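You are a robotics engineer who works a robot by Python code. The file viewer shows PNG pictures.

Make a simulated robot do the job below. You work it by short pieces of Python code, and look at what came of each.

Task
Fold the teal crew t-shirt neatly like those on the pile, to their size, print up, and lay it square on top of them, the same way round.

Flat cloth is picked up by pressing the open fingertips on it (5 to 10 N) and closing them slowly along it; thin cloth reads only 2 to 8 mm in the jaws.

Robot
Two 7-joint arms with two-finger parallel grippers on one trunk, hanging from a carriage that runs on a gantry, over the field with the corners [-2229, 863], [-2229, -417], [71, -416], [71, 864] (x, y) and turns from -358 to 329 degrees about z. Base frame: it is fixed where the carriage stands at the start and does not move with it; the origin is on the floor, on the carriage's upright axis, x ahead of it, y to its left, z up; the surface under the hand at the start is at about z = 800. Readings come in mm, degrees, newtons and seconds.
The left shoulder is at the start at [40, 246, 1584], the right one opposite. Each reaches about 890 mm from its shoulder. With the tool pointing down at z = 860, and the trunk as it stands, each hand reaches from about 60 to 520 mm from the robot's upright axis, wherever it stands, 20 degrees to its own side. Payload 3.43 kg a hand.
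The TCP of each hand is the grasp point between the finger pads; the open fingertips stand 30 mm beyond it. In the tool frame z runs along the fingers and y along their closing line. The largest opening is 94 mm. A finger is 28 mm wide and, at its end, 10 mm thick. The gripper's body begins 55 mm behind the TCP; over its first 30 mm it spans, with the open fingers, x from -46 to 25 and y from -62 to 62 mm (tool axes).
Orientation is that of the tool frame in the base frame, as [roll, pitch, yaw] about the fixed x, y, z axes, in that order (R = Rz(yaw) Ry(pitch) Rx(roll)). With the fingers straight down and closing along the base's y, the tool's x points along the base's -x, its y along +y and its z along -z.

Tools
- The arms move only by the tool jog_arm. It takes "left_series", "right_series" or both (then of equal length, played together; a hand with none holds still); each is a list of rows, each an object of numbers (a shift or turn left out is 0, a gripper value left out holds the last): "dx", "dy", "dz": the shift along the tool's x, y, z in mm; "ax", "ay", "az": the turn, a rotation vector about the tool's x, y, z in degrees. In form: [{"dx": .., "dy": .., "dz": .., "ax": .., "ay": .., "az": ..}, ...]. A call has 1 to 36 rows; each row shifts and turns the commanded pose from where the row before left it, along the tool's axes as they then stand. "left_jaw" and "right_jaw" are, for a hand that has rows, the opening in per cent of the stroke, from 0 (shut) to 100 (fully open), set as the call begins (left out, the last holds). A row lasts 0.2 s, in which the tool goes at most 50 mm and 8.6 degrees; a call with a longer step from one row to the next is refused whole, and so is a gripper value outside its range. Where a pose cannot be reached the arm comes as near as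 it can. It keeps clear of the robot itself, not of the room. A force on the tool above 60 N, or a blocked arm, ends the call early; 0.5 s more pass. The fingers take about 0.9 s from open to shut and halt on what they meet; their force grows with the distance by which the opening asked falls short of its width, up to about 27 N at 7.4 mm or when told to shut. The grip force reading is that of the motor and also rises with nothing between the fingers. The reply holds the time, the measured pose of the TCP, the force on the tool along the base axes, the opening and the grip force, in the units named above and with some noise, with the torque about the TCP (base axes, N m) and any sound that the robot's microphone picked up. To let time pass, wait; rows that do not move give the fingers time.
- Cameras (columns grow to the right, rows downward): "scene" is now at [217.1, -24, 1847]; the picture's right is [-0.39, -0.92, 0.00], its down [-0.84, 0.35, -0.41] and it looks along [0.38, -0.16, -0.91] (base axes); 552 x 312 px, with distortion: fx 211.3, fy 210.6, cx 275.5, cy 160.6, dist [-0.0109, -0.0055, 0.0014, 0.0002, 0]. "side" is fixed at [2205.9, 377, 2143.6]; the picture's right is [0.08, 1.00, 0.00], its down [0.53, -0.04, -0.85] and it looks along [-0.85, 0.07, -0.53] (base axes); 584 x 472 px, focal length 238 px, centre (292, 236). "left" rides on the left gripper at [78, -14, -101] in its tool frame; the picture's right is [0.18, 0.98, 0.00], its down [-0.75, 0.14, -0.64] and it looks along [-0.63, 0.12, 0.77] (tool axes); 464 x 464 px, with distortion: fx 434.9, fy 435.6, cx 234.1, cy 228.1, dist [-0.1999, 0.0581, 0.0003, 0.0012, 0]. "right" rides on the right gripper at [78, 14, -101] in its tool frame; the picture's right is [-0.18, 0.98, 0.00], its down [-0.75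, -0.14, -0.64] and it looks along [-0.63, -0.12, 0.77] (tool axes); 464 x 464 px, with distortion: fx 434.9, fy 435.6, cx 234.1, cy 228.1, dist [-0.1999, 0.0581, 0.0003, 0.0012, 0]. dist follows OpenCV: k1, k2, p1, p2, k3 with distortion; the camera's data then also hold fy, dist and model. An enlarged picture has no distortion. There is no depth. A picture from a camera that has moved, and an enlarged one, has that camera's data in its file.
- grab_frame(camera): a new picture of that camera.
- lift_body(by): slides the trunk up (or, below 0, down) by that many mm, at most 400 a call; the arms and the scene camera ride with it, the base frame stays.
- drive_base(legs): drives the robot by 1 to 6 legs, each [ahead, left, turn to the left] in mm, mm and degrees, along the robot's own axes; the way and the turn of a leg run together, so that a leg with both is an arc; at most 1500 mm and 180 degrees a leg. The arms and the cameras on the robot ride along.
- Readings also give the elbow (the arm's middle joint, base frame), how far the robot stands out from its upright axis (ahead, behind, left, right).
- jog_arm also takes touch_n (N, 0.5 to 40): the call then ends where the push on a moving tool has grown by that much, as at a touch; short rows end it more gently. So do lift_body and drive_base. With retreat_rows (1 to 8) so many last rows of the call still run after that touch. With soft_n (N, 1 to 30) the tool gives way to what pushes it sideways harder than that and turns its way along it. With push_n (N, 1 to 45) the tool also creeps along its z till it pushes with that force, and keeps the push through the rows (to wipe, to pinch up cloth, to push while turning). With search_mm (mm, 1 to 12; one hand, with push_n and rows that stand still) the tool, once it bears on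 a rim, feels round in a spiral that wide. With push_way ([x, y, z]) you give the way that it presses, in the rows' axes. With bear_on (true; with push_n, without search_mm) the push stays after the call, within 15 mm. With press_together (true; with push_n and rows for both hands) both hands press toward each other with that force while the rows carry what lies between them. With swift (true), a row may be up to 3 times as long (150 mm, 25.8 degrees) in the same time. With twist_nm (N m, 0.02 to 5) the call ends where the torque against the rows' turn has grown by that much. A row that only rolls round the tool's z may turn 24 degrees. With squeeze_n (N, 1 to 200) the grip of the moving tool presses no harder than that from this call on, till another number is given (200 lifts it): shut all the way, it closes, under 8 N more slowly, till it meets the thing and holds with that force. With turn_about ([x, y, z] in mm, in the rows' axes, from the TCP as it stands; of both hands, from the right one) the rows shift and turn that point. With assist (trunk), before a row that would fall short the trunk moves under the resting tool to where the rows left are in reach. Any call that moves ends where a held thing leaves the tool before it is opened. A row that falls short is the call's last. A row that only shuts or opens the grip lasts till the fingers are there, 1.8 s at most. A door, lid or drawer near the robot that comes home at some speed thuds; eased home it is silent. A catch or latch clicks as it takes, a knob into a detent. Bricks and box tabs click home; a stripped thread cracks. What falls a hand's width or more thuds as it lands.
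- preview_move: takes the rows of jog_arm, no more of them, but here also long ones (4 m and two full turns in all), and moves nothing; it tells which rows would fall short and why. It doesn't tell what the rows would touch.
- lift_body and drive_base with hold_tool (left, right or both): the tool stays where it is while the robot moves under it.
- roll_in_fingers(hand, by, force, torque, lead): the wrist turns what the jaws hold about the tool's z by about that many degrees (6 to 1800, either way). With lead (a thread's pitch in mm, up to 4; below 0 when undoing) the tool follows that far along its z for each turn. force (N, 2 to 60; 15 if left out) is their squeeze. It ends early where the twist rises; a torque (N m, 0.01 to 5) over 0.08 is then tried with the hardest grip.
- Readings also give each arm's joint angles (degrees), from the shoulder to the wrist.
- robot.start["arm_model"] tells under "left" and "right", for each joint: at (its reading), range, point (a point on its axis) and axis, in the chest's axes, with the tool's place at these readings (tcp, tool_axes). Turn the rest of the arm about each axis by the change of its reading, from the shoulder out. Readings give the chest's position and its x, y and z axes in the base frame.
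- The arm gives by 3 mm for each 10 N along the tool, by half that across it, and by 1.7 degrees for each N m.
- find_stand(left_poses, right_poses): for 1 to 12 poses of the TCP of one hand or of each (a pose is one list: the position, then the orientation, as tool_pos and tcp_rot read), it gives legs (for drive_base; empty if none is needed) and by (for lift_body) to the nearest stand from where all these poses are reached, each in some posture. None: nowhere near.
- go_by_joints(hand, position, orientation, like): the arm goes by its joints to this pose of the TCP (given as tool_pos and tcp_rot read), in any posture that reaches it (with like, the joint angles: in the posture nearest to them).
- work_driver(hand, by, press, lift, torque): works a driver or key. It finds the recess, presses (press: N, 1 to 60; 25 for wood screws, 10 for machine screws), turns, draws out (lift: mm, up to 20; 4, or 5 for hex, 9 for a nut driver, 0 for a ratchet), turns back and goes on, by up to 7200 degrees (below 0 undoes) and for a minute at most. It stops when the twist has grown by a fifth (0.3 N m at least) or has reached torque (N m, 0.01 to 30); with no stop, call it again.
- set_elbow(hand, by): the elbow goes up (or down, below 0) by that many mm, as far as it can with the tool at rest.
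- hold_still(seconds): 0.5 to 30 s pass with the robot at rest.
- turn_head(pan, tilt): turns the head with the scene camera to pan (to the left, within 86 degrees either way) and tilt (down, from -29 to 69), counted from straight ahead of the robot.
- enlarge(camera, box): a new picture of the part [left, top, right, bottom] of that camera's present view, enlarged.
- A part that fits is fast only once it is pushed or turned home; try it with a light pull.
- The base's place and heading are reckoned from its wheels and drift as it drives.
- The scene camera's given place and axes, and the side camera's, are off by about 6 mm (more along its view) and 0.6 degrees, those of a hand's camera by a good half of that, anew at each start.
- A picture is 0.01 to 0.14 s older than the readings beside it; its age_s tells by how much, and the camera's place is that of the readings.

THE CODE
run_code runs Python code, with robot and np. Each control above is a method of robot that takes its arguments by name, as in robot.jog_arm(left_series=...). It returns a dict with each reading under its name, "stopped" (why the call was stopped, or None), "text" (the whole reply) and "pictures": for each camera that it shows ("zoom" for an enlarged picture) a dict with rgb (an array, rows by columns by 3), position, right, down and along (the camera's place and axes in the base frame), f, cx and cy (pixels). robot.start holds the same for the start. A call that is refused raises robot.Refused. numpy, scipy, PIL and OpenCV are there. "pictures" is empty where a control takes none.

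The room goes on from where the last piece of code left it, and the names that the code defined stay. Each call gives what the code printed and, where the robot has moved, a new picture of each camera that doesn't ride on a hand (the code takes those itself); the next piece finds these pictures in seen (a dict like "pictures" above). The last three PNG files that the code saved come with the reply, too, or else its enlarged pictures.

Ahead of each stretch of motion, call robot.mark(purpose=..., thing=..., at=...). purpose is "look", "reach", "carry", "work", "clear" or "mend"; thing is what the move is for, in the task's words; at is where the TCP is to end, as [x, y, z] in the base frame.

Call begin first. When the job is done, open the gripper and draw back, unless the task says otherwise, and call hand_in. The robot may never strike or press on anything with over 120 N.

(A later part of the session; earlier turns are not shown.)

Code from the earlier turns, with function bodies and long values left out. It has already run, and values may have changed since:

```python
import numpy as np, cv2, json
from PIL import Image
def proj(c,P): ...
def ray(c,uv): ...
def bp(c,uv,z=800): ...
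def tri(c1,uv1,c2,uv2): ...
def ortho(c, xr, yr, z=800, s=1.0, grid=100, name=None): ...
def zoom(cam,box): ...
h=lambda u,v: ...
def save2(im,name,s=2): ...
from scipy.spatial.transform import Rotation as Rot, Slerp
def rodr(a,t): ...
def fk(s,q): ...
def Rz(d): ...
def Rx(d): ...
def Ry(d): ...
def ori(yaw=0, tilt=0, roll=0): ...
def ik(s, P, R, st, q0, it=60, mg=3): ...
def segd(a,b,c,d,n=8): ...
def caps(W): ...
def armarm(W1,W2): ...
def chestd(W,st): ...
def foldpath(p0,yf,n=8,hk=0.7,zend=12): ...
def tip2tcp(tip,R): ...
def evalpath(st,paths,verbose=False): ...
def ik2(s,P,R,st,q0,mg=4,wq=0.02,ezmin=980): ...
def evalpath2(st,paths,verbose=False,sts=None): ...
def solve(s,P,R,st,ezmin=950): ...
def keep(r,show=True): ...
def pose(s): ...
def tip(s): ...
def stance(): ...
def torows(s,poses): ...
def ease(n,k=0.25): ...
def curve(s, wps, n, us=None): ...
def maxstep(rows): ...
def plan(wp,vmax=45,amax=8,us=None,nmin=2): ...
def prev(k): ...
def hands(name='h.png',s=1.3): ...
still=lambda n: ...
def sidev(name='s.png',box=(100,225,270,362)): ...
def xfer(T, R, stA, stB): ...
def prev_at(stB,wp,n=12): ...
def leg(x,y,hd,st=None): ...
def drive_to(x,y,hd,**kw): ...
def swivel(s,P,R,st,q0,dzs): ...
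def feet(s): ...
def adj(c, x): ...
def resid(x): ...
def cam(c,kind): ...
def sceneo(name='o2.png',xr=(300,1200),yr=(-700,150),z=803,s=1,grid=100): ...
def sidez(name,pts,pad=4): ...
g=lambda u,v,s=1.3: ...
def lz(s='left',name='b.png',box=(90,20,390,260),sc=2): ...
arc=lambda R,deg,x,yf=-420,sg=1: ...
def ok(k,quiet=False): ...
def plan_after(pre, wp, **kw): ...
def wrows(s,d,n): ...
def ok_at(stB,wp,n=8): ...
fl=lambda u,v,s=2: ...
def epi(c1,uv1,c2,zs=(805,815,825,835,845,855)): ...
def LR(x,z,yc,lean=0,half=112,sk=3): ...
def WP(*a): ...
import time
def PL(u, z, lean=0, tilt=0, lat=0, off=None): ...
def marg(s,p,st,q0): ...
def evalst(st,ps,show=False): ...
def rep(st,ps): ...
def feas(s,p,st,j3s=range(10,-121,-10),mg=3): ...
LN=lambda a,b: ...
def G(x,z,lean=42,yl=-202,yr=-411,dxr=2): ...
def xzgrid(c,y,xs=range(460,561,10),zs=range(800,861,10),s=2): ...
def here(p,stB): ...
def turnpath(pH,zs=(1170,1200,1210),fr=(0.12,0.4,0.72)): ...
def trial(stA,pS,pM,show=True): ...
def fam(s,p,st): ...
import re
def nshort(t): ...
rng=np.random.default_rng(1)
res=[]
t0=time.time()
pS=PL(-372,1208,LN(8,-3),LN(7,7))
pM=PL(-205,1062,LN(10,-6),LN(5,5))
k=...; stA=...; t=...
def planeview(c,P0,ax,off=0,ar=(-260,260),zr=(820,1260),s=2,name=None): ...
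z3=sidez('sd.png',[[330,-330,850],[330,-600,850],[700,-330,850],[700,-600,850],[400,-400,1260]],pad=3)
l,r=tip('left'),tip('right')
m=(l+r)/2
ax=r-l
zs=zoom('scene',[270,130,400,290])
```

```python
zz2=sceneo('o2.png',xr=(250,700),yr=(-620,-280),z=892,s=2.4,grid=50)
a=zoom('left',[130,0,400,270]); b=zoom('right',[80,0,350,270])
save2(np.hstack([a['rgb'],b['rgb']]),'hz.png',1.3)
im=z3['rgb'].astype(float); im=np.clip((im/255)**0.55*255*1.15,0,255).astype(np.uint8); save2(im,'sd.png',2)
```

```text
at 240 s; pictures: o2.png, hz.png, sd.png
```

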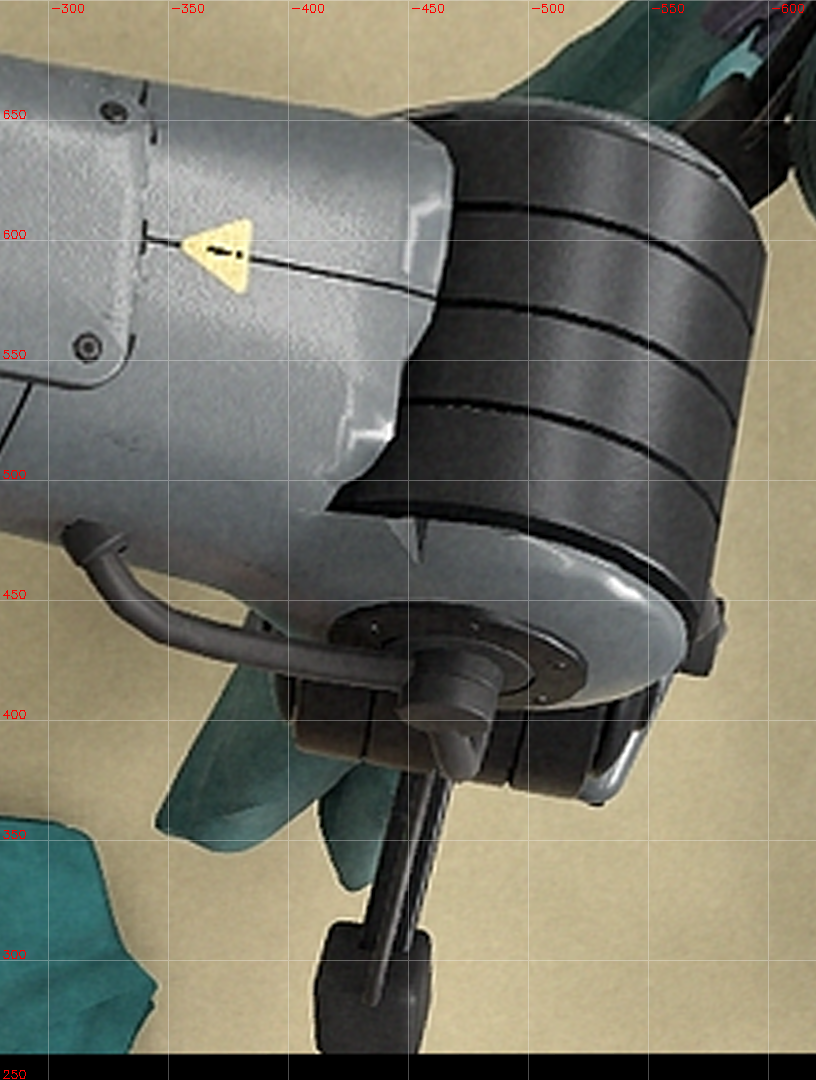

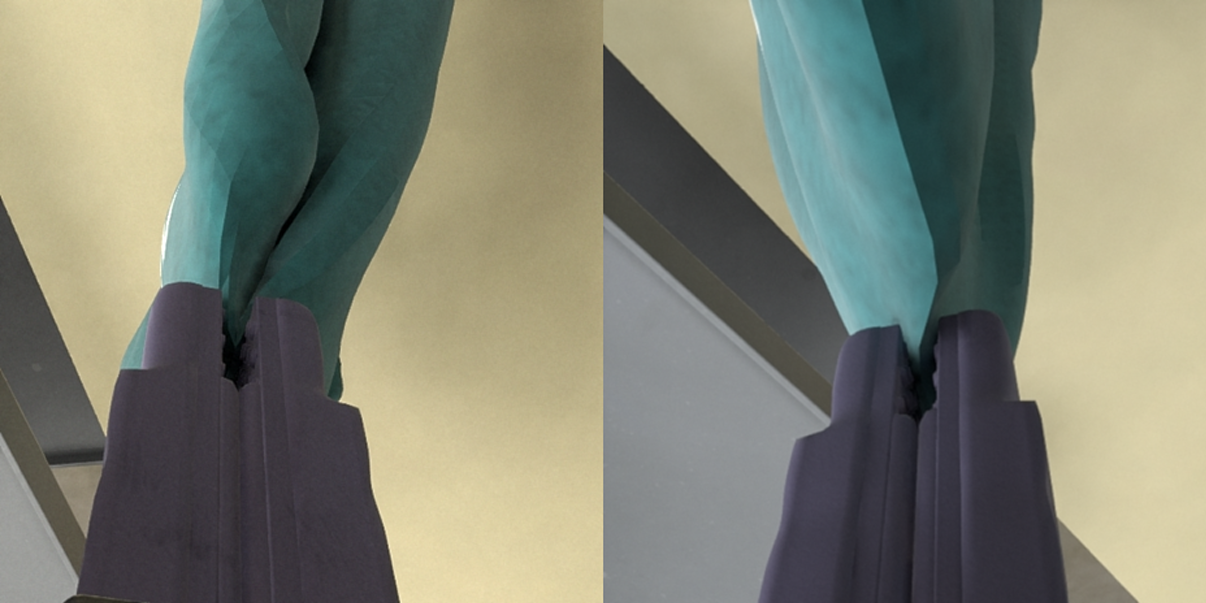

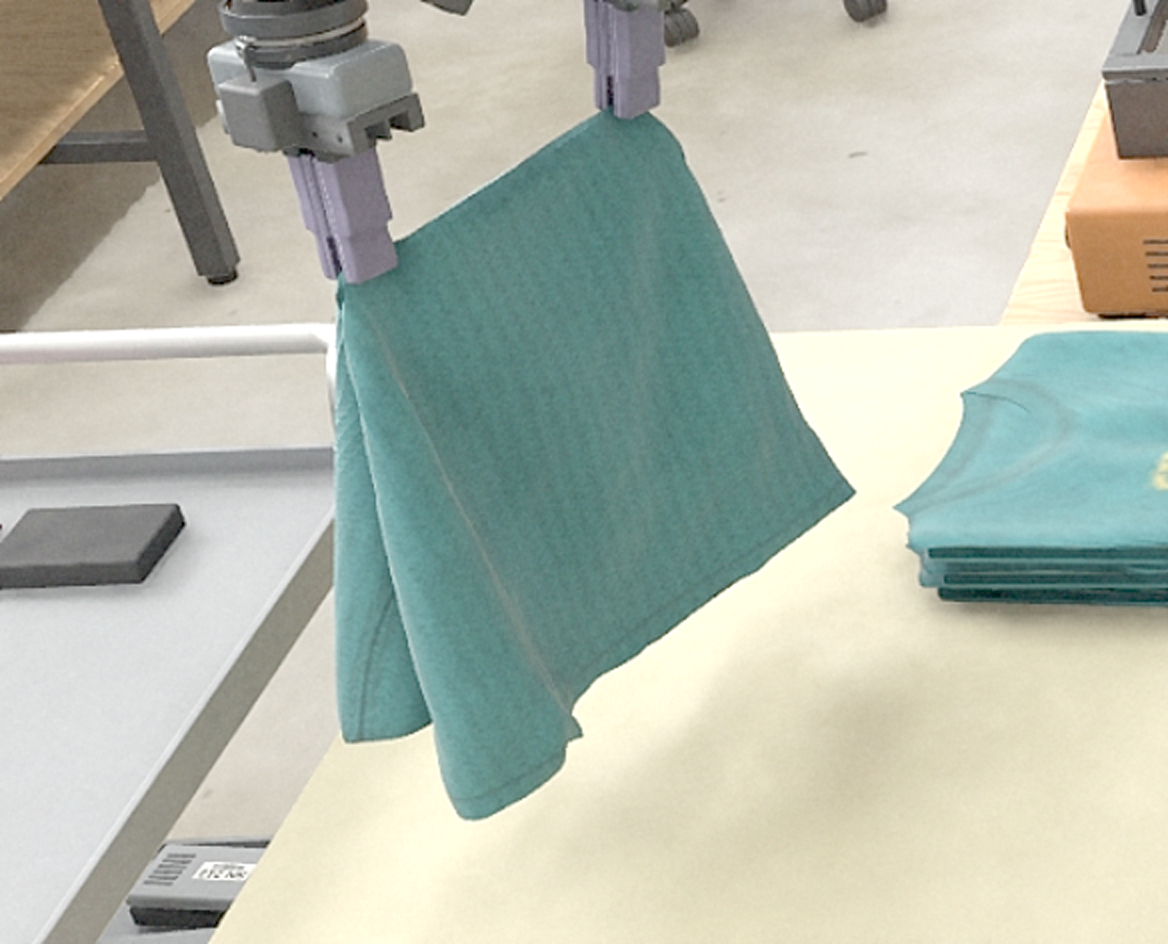

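```python
l,r=tip('left'),tip('right'); ax=r-l; ax[2]=0; D=np.linalg.norm(ax); ax/=D; yaw=np.degrees(np.arctan2(ax[1],ax[0])); print(D,yaw)
def tilted(th,dl=0):
    t=np.radians(th); l2=l+[0,0,dl]
    return {'left':(l2,Rz(yaw)@Rx(-8)@Ry(-th)@ori(0)),'right':(l2+D*(np.cos(t)*ax+[0,0,np.sin(t)]),Rz(yaw)@Rx(3)@Ry(-th)@ori(0))}
p=tilted(16); k=plan(WP(p),vmax=10,amax=2)
if ok(k):
    robot.mark(purpose='mend',thing='side flap of the teal t-shirt that swung open',at=[float(v) for v in tip2tcp(*p['right']).round()])
    keep(robot.jog_arm(**k))
z3=sidez('sd0.png',[[330,-330,850],[330,-600,850],[780,-330,850],[780,-600,850],[400,-400,1290]],pad=3)
im=z3['rgb'].astype(float); im=np.clip((im/255)**0.6*255*1.1,0,255).astype(np.uint8); save2(im,'sd.png',2)
zz2=sceneo('o2.png',xr=(250,800),yr=(-660,-280),z=892,s=1.8,grid=50)
```

```text
209.25225502035326 -24.917029697646008
rows 8 every row is in reach
stopped: None t 242.2 base [63.8, -279.2, 0.0] chest [65.6, -278.1, 1626.2]
  left tip [ 381.9 -407.7 1208.5] rot [-171.8, 15.5, 157.5] F [-0.5, 0.0, -1.7] w 4.1 g 26.5 q [  80.   -3. -106.  105.  -67.  -28.  171.] el [435.0, -82.0, 1559.0]
  right tip [ 564.2 -492.6 1265.9] rot [176.5, 16.0, 154.4] F [-0.3, 0.8, -1.4] w 4.8 g 27.2 q [  12.   10.  -17.  115.   16. -110.   27.] el [203.0, -577.0, 1305.0]
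at 243 s; pictures: scene, side, sd0.png, sd.png, o2.png
```

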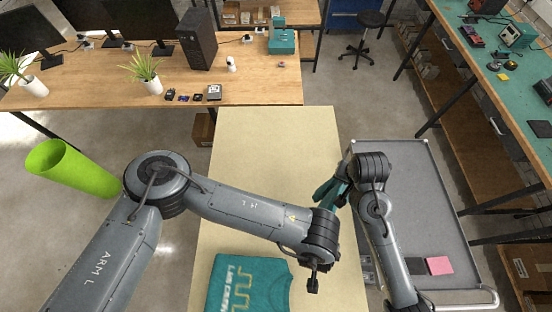

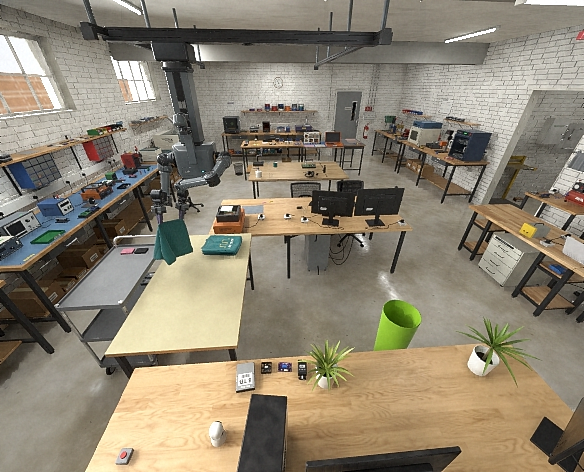

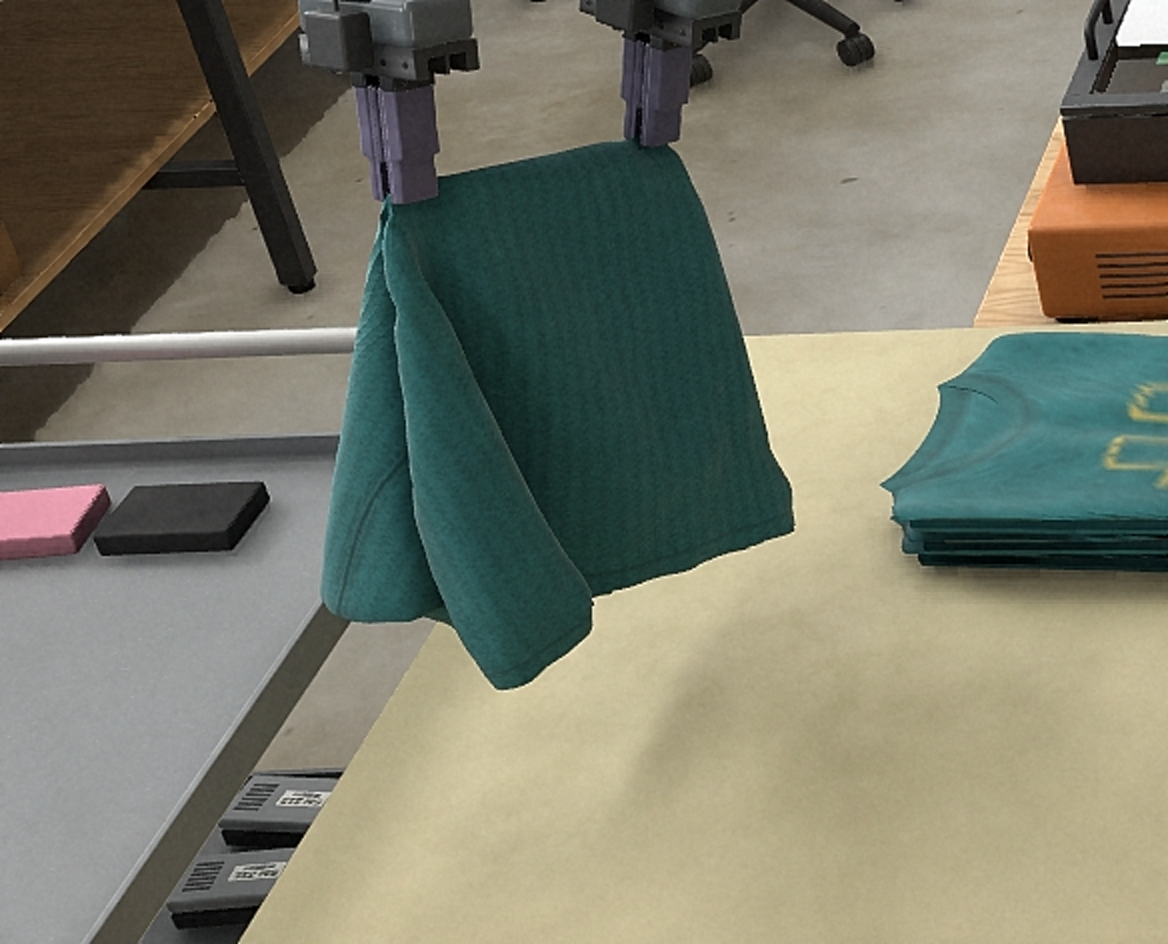

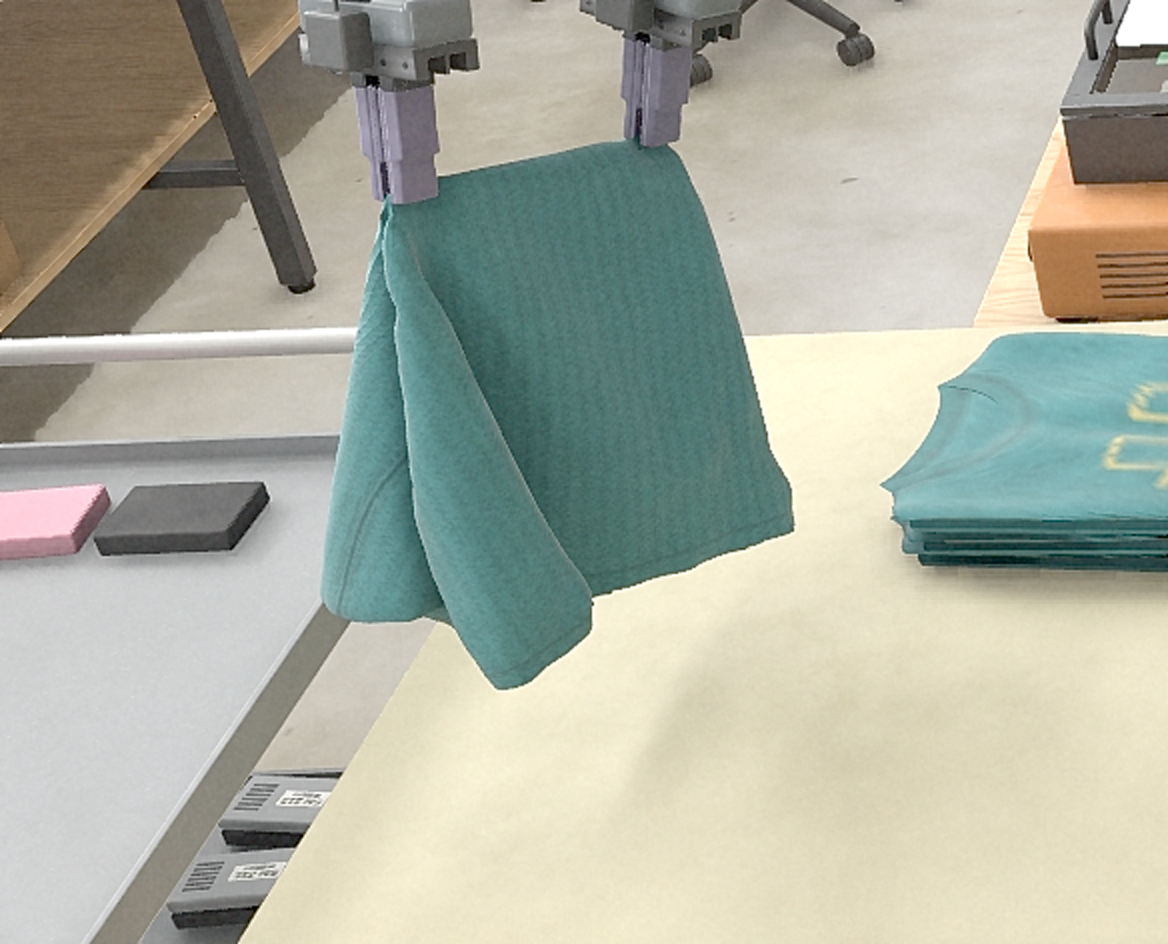

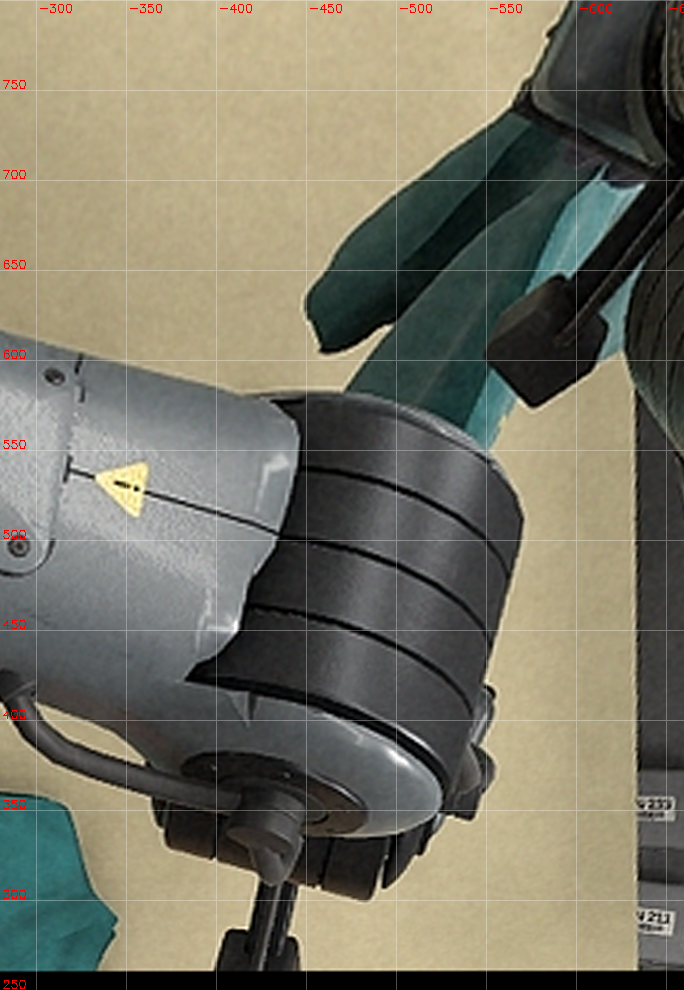

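```python
nr=np.array([-ax[1],ax[0],0]); l,r=tip('left'),tip('right'); m=(l+r)/2
def pk(P): d=P-m; return np.array([d@ax,d@nr,P[2]]).round()
zs=cam(zoom('scene',[305,165,365,215]),'scene'); im=np.clip((zs['rgb']/255.)**0.6*255*1.1,0,255).astype(np.uint8); 
im=cv2.resize(im,None,fx=2,fy=2,interpolation=cv2.INTER_CUBIC)
for (u,v),col in zip([(593,603),(590,632),(510,688),(495,682),(440,608),(335,618),(420,620),(793,530)],[(255,0,0),(255,255,0),(0,0,255),(255,0,255),(255,128,0),(255,255,255),(0,255,0),(0,0,0)]):
    pts=np.array([bp(z3,[h(u,v)],z)[0] for z in range(860,1041,20)])
    uv=((proj(zs,pts)+.5)*2-.5).astype(np.int32); cv2.polylines(im,[uv],False,col,1)
    for z,p in zip(range(860,1041,20),uv):
        cv2.circle(im,tuple(int(x) for x in p),3,col,-1)
        if z%40==0: cv2.putText(im,str(z),(int(p[0])+3,int(p[1])),cv2.FONT_HERSHEY_SIMPLEX,0.4,col,1)
    print((u,v),[tuple(pk(p)) for p in pts[2:8]] )
Image.fromarray(im).save('sc.png')
```

```text
(593, 603) [(np.float64(51.0), np.float64(-16.0), np.float64(900.0)), (np.float64(70.0), np.float64(8.0), np.float64(920.0)), (np.float64(89.0), np.float64(32.0), np.float64(940.0)), (np.float64(108.0), np.float64(56.0), np.float64(960.0)), (np.float64(127.0), np.float64(80.0), np.float64(980.0)), (np.float64(146.0), np.float64(104.0), np.float64(1000.0))]
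(590, 632) [(np.float64(79.0), np.float64(7.0), np.float64(900.0)), (np.float64(97.0), np.float64(31.0), np.float64(920.0)), (np.float64(116.0), np.float64(54.0), np.float64(940.0)), (np.float64(134.0), np.float64(78.0), np.float64(960.0)), (np.float64(153.0), np.float64(102.0), np.float64(980.0)), (np.float64(171.0), np.float64(125.0), np.float64(1000.0))]
(510, 688) [(np.float64(149.0), np.float64(2.0), np.float64(900.0)), (np.float64(166.0), np.float64(26.0), np.float64(920.0)), (np.float64(183.0), np.float64(49.0), np.float64(940.0)), (np.float64(200.0), np.float64(73.0), np.float64(960.0)), (np.float64(218.0), np.float64(97.0), np.float64(980.0)), (np.float64(235.0), np.float64(120.0), np.float64(1000.0))]
(495, 682) [(np.float64(147.0), np.float64(-13.0), np.float64(900.0)), (np.float64(165.0), np.float64(11.0), np.float64(920.0)), (np.float64(182.0), np.float64(35.0), np.float64(940.0)), (np.float64(199.0), np.float64(59.0), np.float64(960.0)), (np.float64(216.0), np.float64(83.0), np.float64(980.0)), (np.float64(234.0), np.float64(107.0), np.float64(1000.0))]
(440, 608) [(np.float64(96.0), np.float64(-114.0), np.float64(900.0)), (np.float64(114.0), np.float64(-89.0), np.float64(920.0)), (np.float64(132.0), np.float64(-63.0), np.float64(940.0)), (np.float64(150.0), np.float64(-38.0), np.float64(960.0)), (np.float64(168.0), np.float64(-12.0), np.float64(980.0)), (np.float64(186.0), np.float64(14.0), np.float64(1000.0))]
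(335, 618) [(np.float64(132.0), np.float64(-175.0), np.float64(900.0)), (np.float64(150.0), np.float64(-149.0), np.float64(920.0)), (np.float64(167.0), np.float64(-122.0), np.float64(940.0)), (np.float64(185.0), np.float64(-96.0), np.float64(960.0)), (np.float64(202.0), np.float64(-69.0), np.float64(980.0)), (np.float64(220.0), np.float64(-42.0), np.float64(1000.0))]
(420, 620) [(np.float64(112.0), np.float64(-117.0), np.float64(900.0)), (np.float64(130.0), np.float64(-91.0), np.float64(920.0)), (np.float64(148.0), np.float64(-65.0), np.float64(940.0)), (np.float64(166.0), np.float64(-40.0), np.float64(960.0)), (np.float64(183.0), np.float64(-14.0), np.float64(980.0)), (np.float64(201.0), np.float64(11.0), np.float64(1000.0))]
(793, 530) [(np.float64(-74.0), np.float64(57.0), np.float64(900.0)), (np.float64(-53.0), np.float64(80.0), np.float64(920.0)), (np.float64(-32.0), np.float64(103.0), np.float64(940.0)), (np.float64(-11.0), np.float64(126.0), np.float64(960.0)), (np.float64(9.0), np.float64(149.0), np.float64(980.0)), (np.float64(30.0), np.float64(171.0), np.float64(1000.0))]
at 243 s; pictures: sc.png
```

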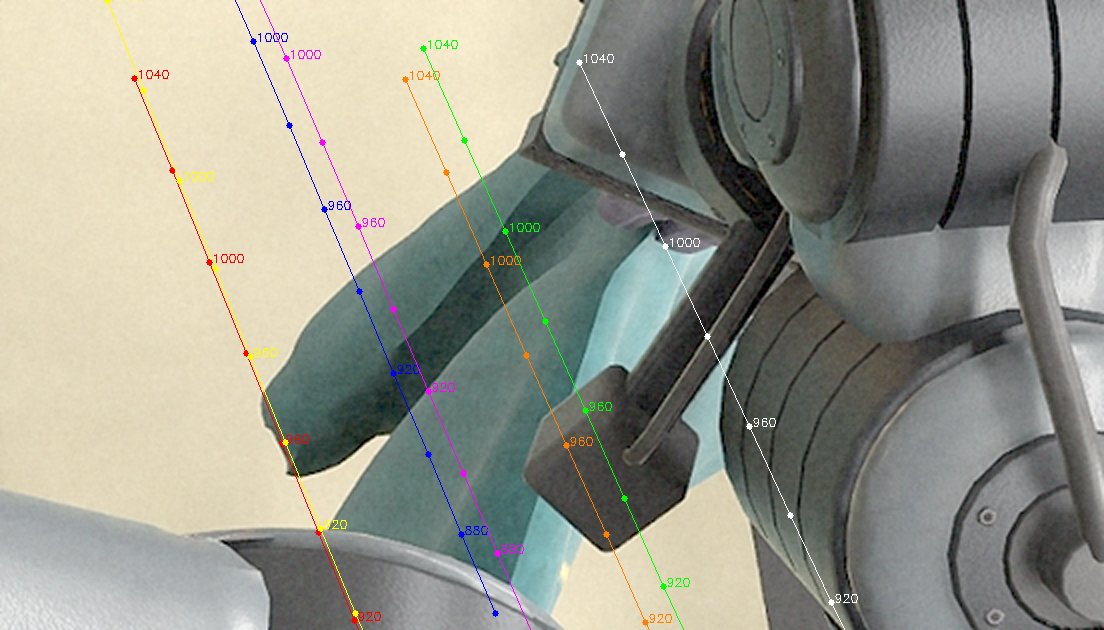

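```python
hands('h0.png')
zs=zoom('scene',[280,150,390,290]); im=np.clip((zs['rgb']/255.)**0.7*255*1.05,0,255).astype(np.uint8); save2(im,'sc.png',1.8)
```

```text
at 243 s; pictures: h0.png, sc.png
```

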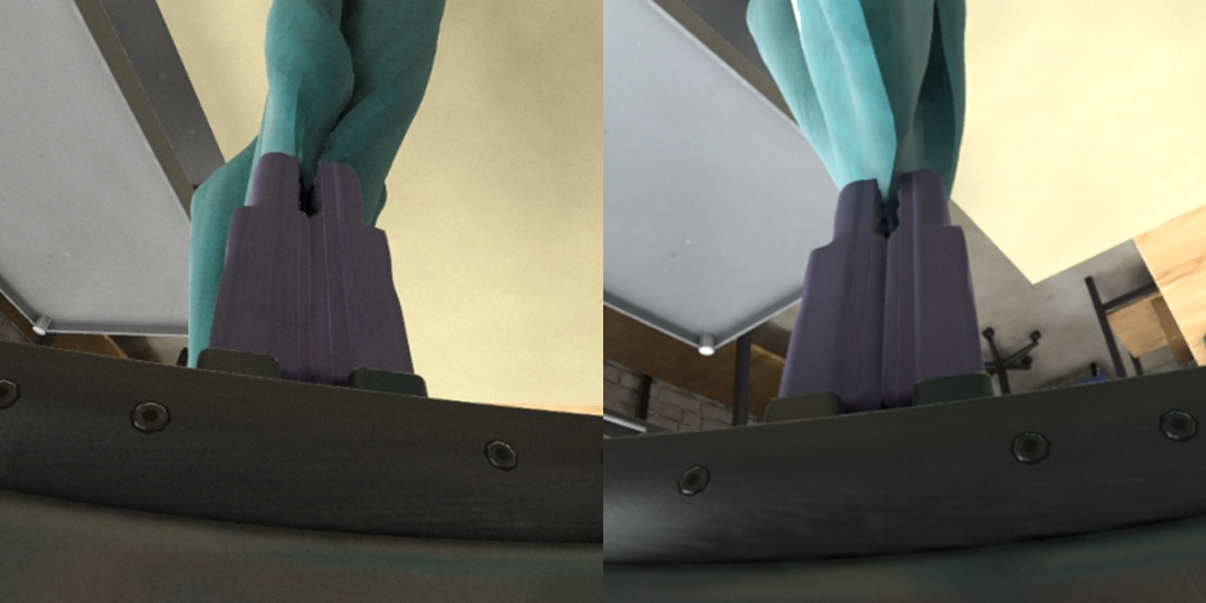

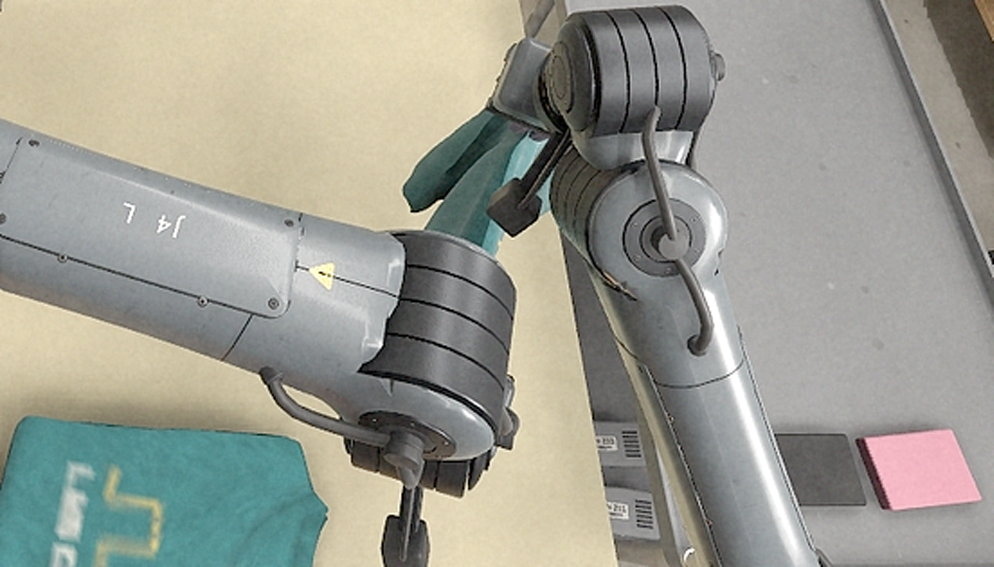

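```python
def HP(x,z,yc,lean,half=104.5):
    R=Ry(-lean)@ori(-90); return {'left':([x,yc+half,z],R),'right':([x,yc-half,z],R)}
def turnto(pH,fr=(0.25,0.5,0.75),mid=None):
    l,r=tip('left'),tip('right'); m0=(l+r)/2; m1=(np.array(pH['left'][0])+pH['right'][0])/2
    d0=l-r; d1=np.array(pH['left'][0])-pH['right'][0]; a0=np.arctan2(d0[1],d0[0]); a1=np.arctan2(d1[1],d1[0]); hw=np.linalg.norm(d0)/2
    e0=np.arcsin(d0[2]/2/hw); out=[]
    for f in fr:
        m=m0+(m1-m0)*(f if mid is None else mid(f)); a=a0+(a1-a0)*f; e=e0*max(0,1-2.5*f); v=hw*np.array([np.cos(a)*np.cos(e),np.sin(a)*np.cos(e),np.sin(e)]); p={}
        for s,sg in (('left',1),('right',-1)):
            p[s]=(m+sg*v,Slerp([0,1],Rot.from_matrix([pose(s)[1],pH[s][1]]))(f).as_matrix())
        out.append(p)
    return out+[pH]
pH=HP(835,1215,-290,35)
k=plan(WP(*turnto(pH)),vmax=24,amax=5,us=[0,.25,.5,.75,1]); print(len(k['left_series']),robot.preview_move(**k)['text'][:600])
st=stance()
for p in (HP(835,1155,-405,35),HP(660,990,-405,35),HP(500,812,-405,35)):
    for s in p:
        q,e,W=ik2(s,tip2tcp(*p[s]),p[s][1],(66,-400,1566,0),np.array([30,10,-40,70,0,-60,-50 if s=='left' else 80.]),mg=2); print(s,q.round(),round(e),W[3].round())
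```

```text
26 every row is in reach
left [ 47.  -0. -28.  49. -10. -59. -54.] 0 [ 372. -170. 1354.]
right [ 43.  -6. -16.  50.   7. -60. 101.] 0 [ 358. -600. 1343.]
left [ 20.  12. -44.  73.   4. -54. -48.] 0 [ 241. -105. 1258.]
right [ 12.   1. -26.  73.  15. -51. 103.] 0 [ 204. -636. 1240.]
left [  8.   8. -56.  53.  21. -29. -46.] 0 [ 168. -131. 1232.]
right [ -1.  -0. -31.  54.  19. -22. 108.] 0 [ 129. -628. 1227.]
at 243 s; pictures: scene, side
```

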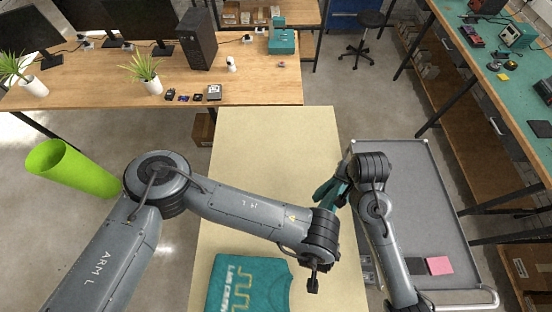

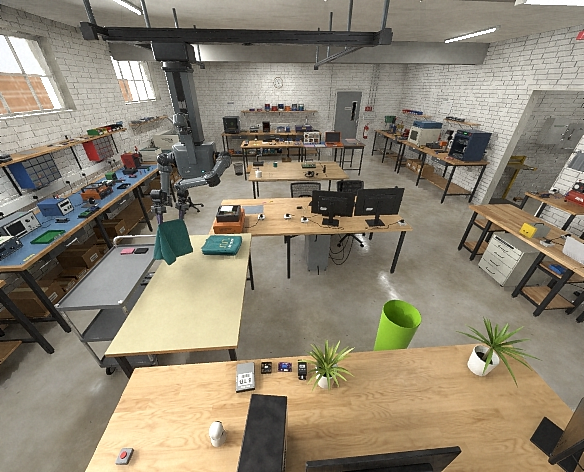

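```python
robot.mark(purpose='mend',thing='teal t-shirt whose right side unrolled (lay it back on the table)',at=[818,-290,1240])
keep(robot.jog_arm(**k))
z3=sidez('sd0.png',[[830,-60,850],[830,-540,850],[830,-60,1280],[830,-540,1280],[950,-300,830]],pad=3)
l,r=tip('left'),tip('right'); m=(l+r)/2
im=planeview(z3,m,[0,1,0],off=-30,s=1.8,zr=(820,1260)); 
c=robot.grab_frame(camera='scene')['pictures']['scene']; uv=proj(c,[[830,-60,850],[830,-540,850],[830,-60,1260],[830,-540,1260],[700,-300,850]]); lo=uv.min(0); hi=uv.max(0)
zs=cam(zoom('scene',[lo[0],lo[1],hi[0],hi[1]]),'scene'); save2(zs['rgb'],'sc.png',2)
im2=planeview(zs,m,[0,-1,0],off=-30,s=1.8,zr=(820,1260))
g=lambda im:np.clip((im/255.)**0.7*255*1.05,0,255).astype(np.uint8)
Image.fromarray(np.hstack([g(im),g(im2)])).save('pv.png')
```

```text
stopped: None t 248.6 base [63.8, -279.2, 0.0] chest [65.6, -278.1, 1625.4]
  left tip [ 835.1 -185.7 1215.6] rot [145.0, 0.1, 90.1] F [0.4, -0.6, -1.9] w 3.7 g 27.6 q [  84.    1. -122.   40.  -39.   -6.   49.] el [441.0, -50.0, 1573.0]
  right tip [ 835.6 -395.2 1214.9] rot [144.9, 0.1, 90.2] F [-1.7, -0.1, -1.9] w 4.4 g 26.8 q [ 45. -17.   2.  47.  29. -53.  67.] el [356.0, -428.0, 1417.0]
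at 249 s; pictures: scene, side, sd0.png, sc.png, pv.png
```

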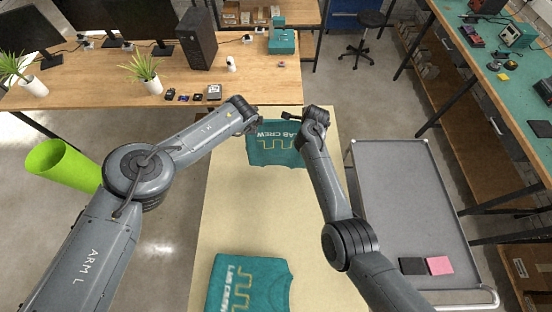

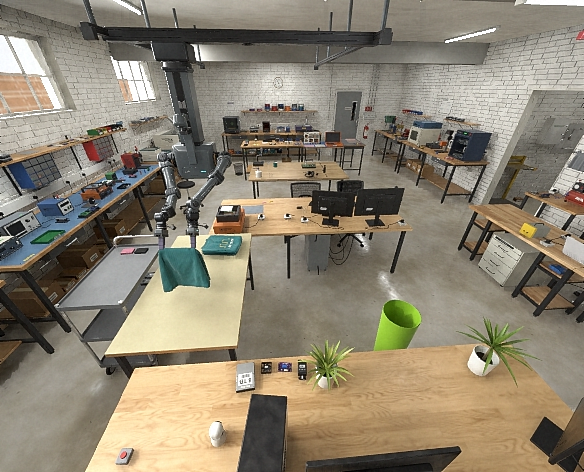

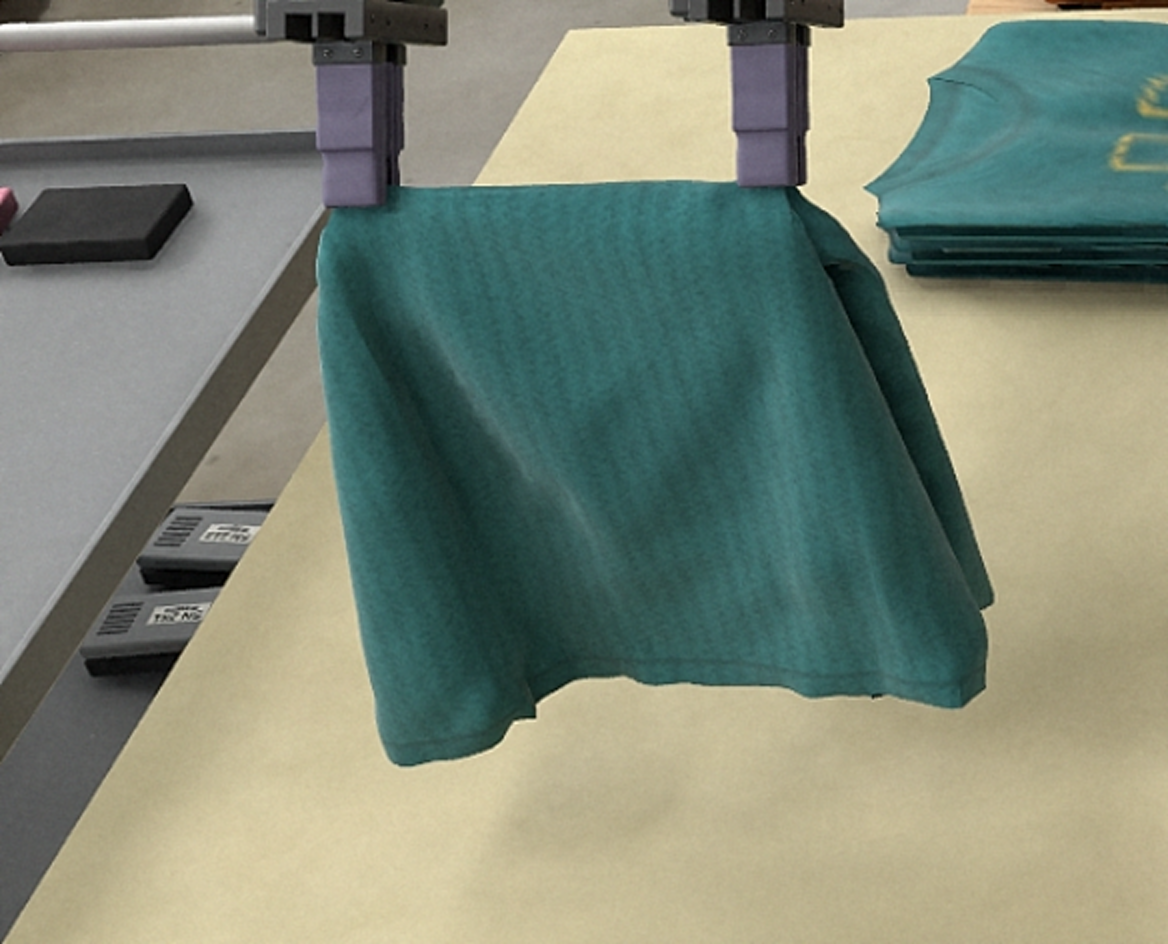

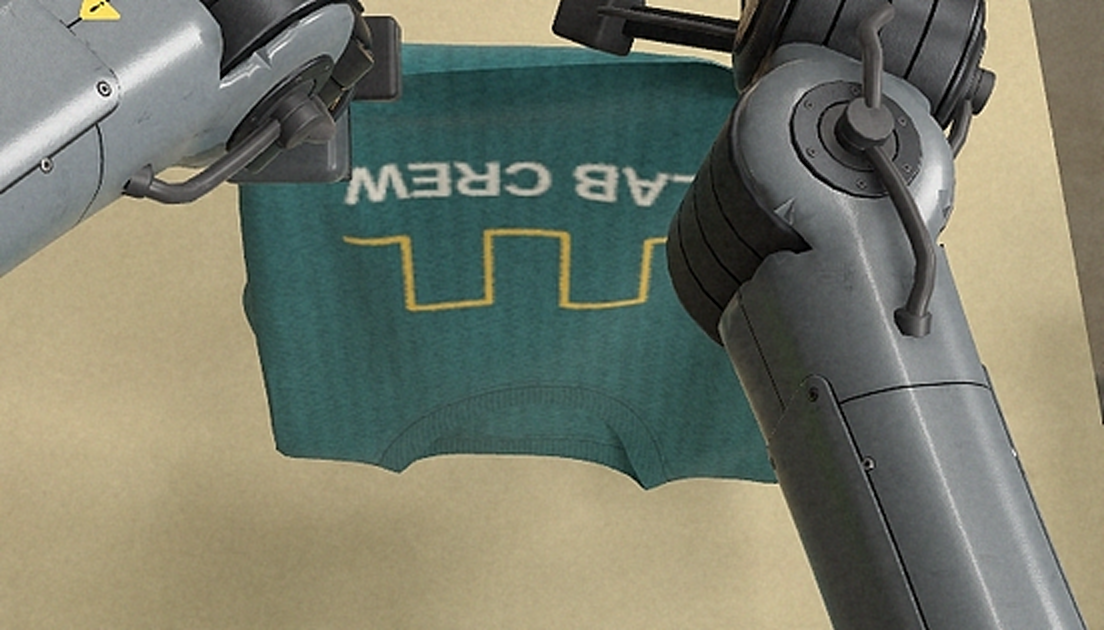

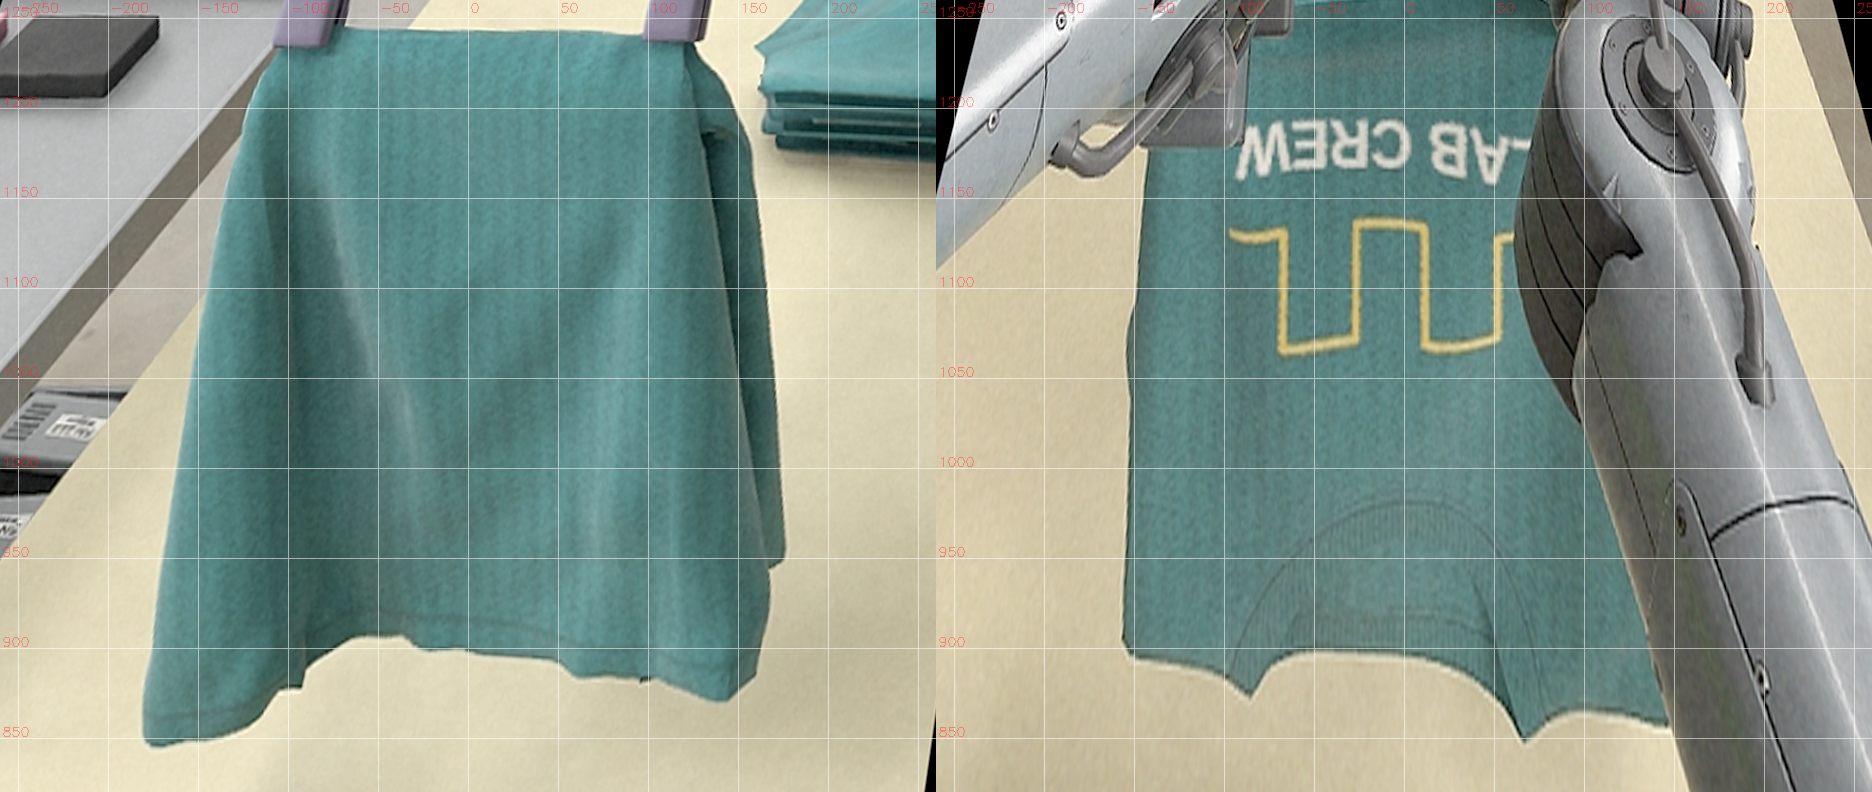

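```python
robot.mark(purpose='mend',thing='teal t-shirt whose right side unrolled (lay it back on the table)',at=[470,-410,840])
keep(drive_to(66,-398,0),show=False)
keep(robot.lift_body(by=-55))
yc=(tip('left')[1]+tip('right')[1])/2
k=plan(WP(HP(750,1085,yc,35),HP(600,945,yc,32),HP(482,822,yc,27)),vmax=26,amax=5)
if ok(k): keep(robot.jog_arm(**k))
z3=sidez('sd.png',[[420,-200,800],[420,-660,800],[880,-200,800],[880,-660,800],[480,-300,950]],pad=3)
zz2=sceneo('o2.png',xr=(400,900),yr=(-680,-200),z=812,s=2,grid=50)
```

```text
stopped: None t 252.3 base [67.2, -397.5, 0.1] chest [65.7, -399.1, 1570.4]
  left tip [ 835.  -306.8 1160.6] rot [145.0, 0.1, 90.2] F [-0.8, 0.7, -0.5] w 3.7 g 26.7 q [  84.    1. -122.   41.  -39.   -6.   49.] el [441.0, -171.0, 1519.0]
  right tip [ 835.3 -516.  1159.5] rot [144.9, 0.2, 89.8] F [-0.1, 0.2, -2.6] w 4.4 g 27.0 q [ 45. -17.   1.  47.  29. -53.  68.] el [356.0, -549.0, 1362.0]
rows 25 every row is in reach
stopped: None t 258.2 base [67.2, -397.5, 0.1] chest [65.7, -399.1, 1570.1]
  left tip [ 482.7 -306.5  821.9] rot [152.8, 0.0, 90.0] F [1.3, -2.0, -0.6] w 3.7 g 26.9 q [  46.   10. -126.   60.  -12.  -40.   43.] el [335.0, -117.0, 1321.0]
  right tip [ 482.3 -515.3  822.4] rot [152.9, 0.1, 90.2] F [0.8, -0.3, 1.9] w 4.4 g 26.9 q [ -6. -10. -10.  62.  16. -29.  85.] el [103.0, -581.0, 1236.0]
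at 259 s; pictures: scene, side, sd.png, o2.png
```

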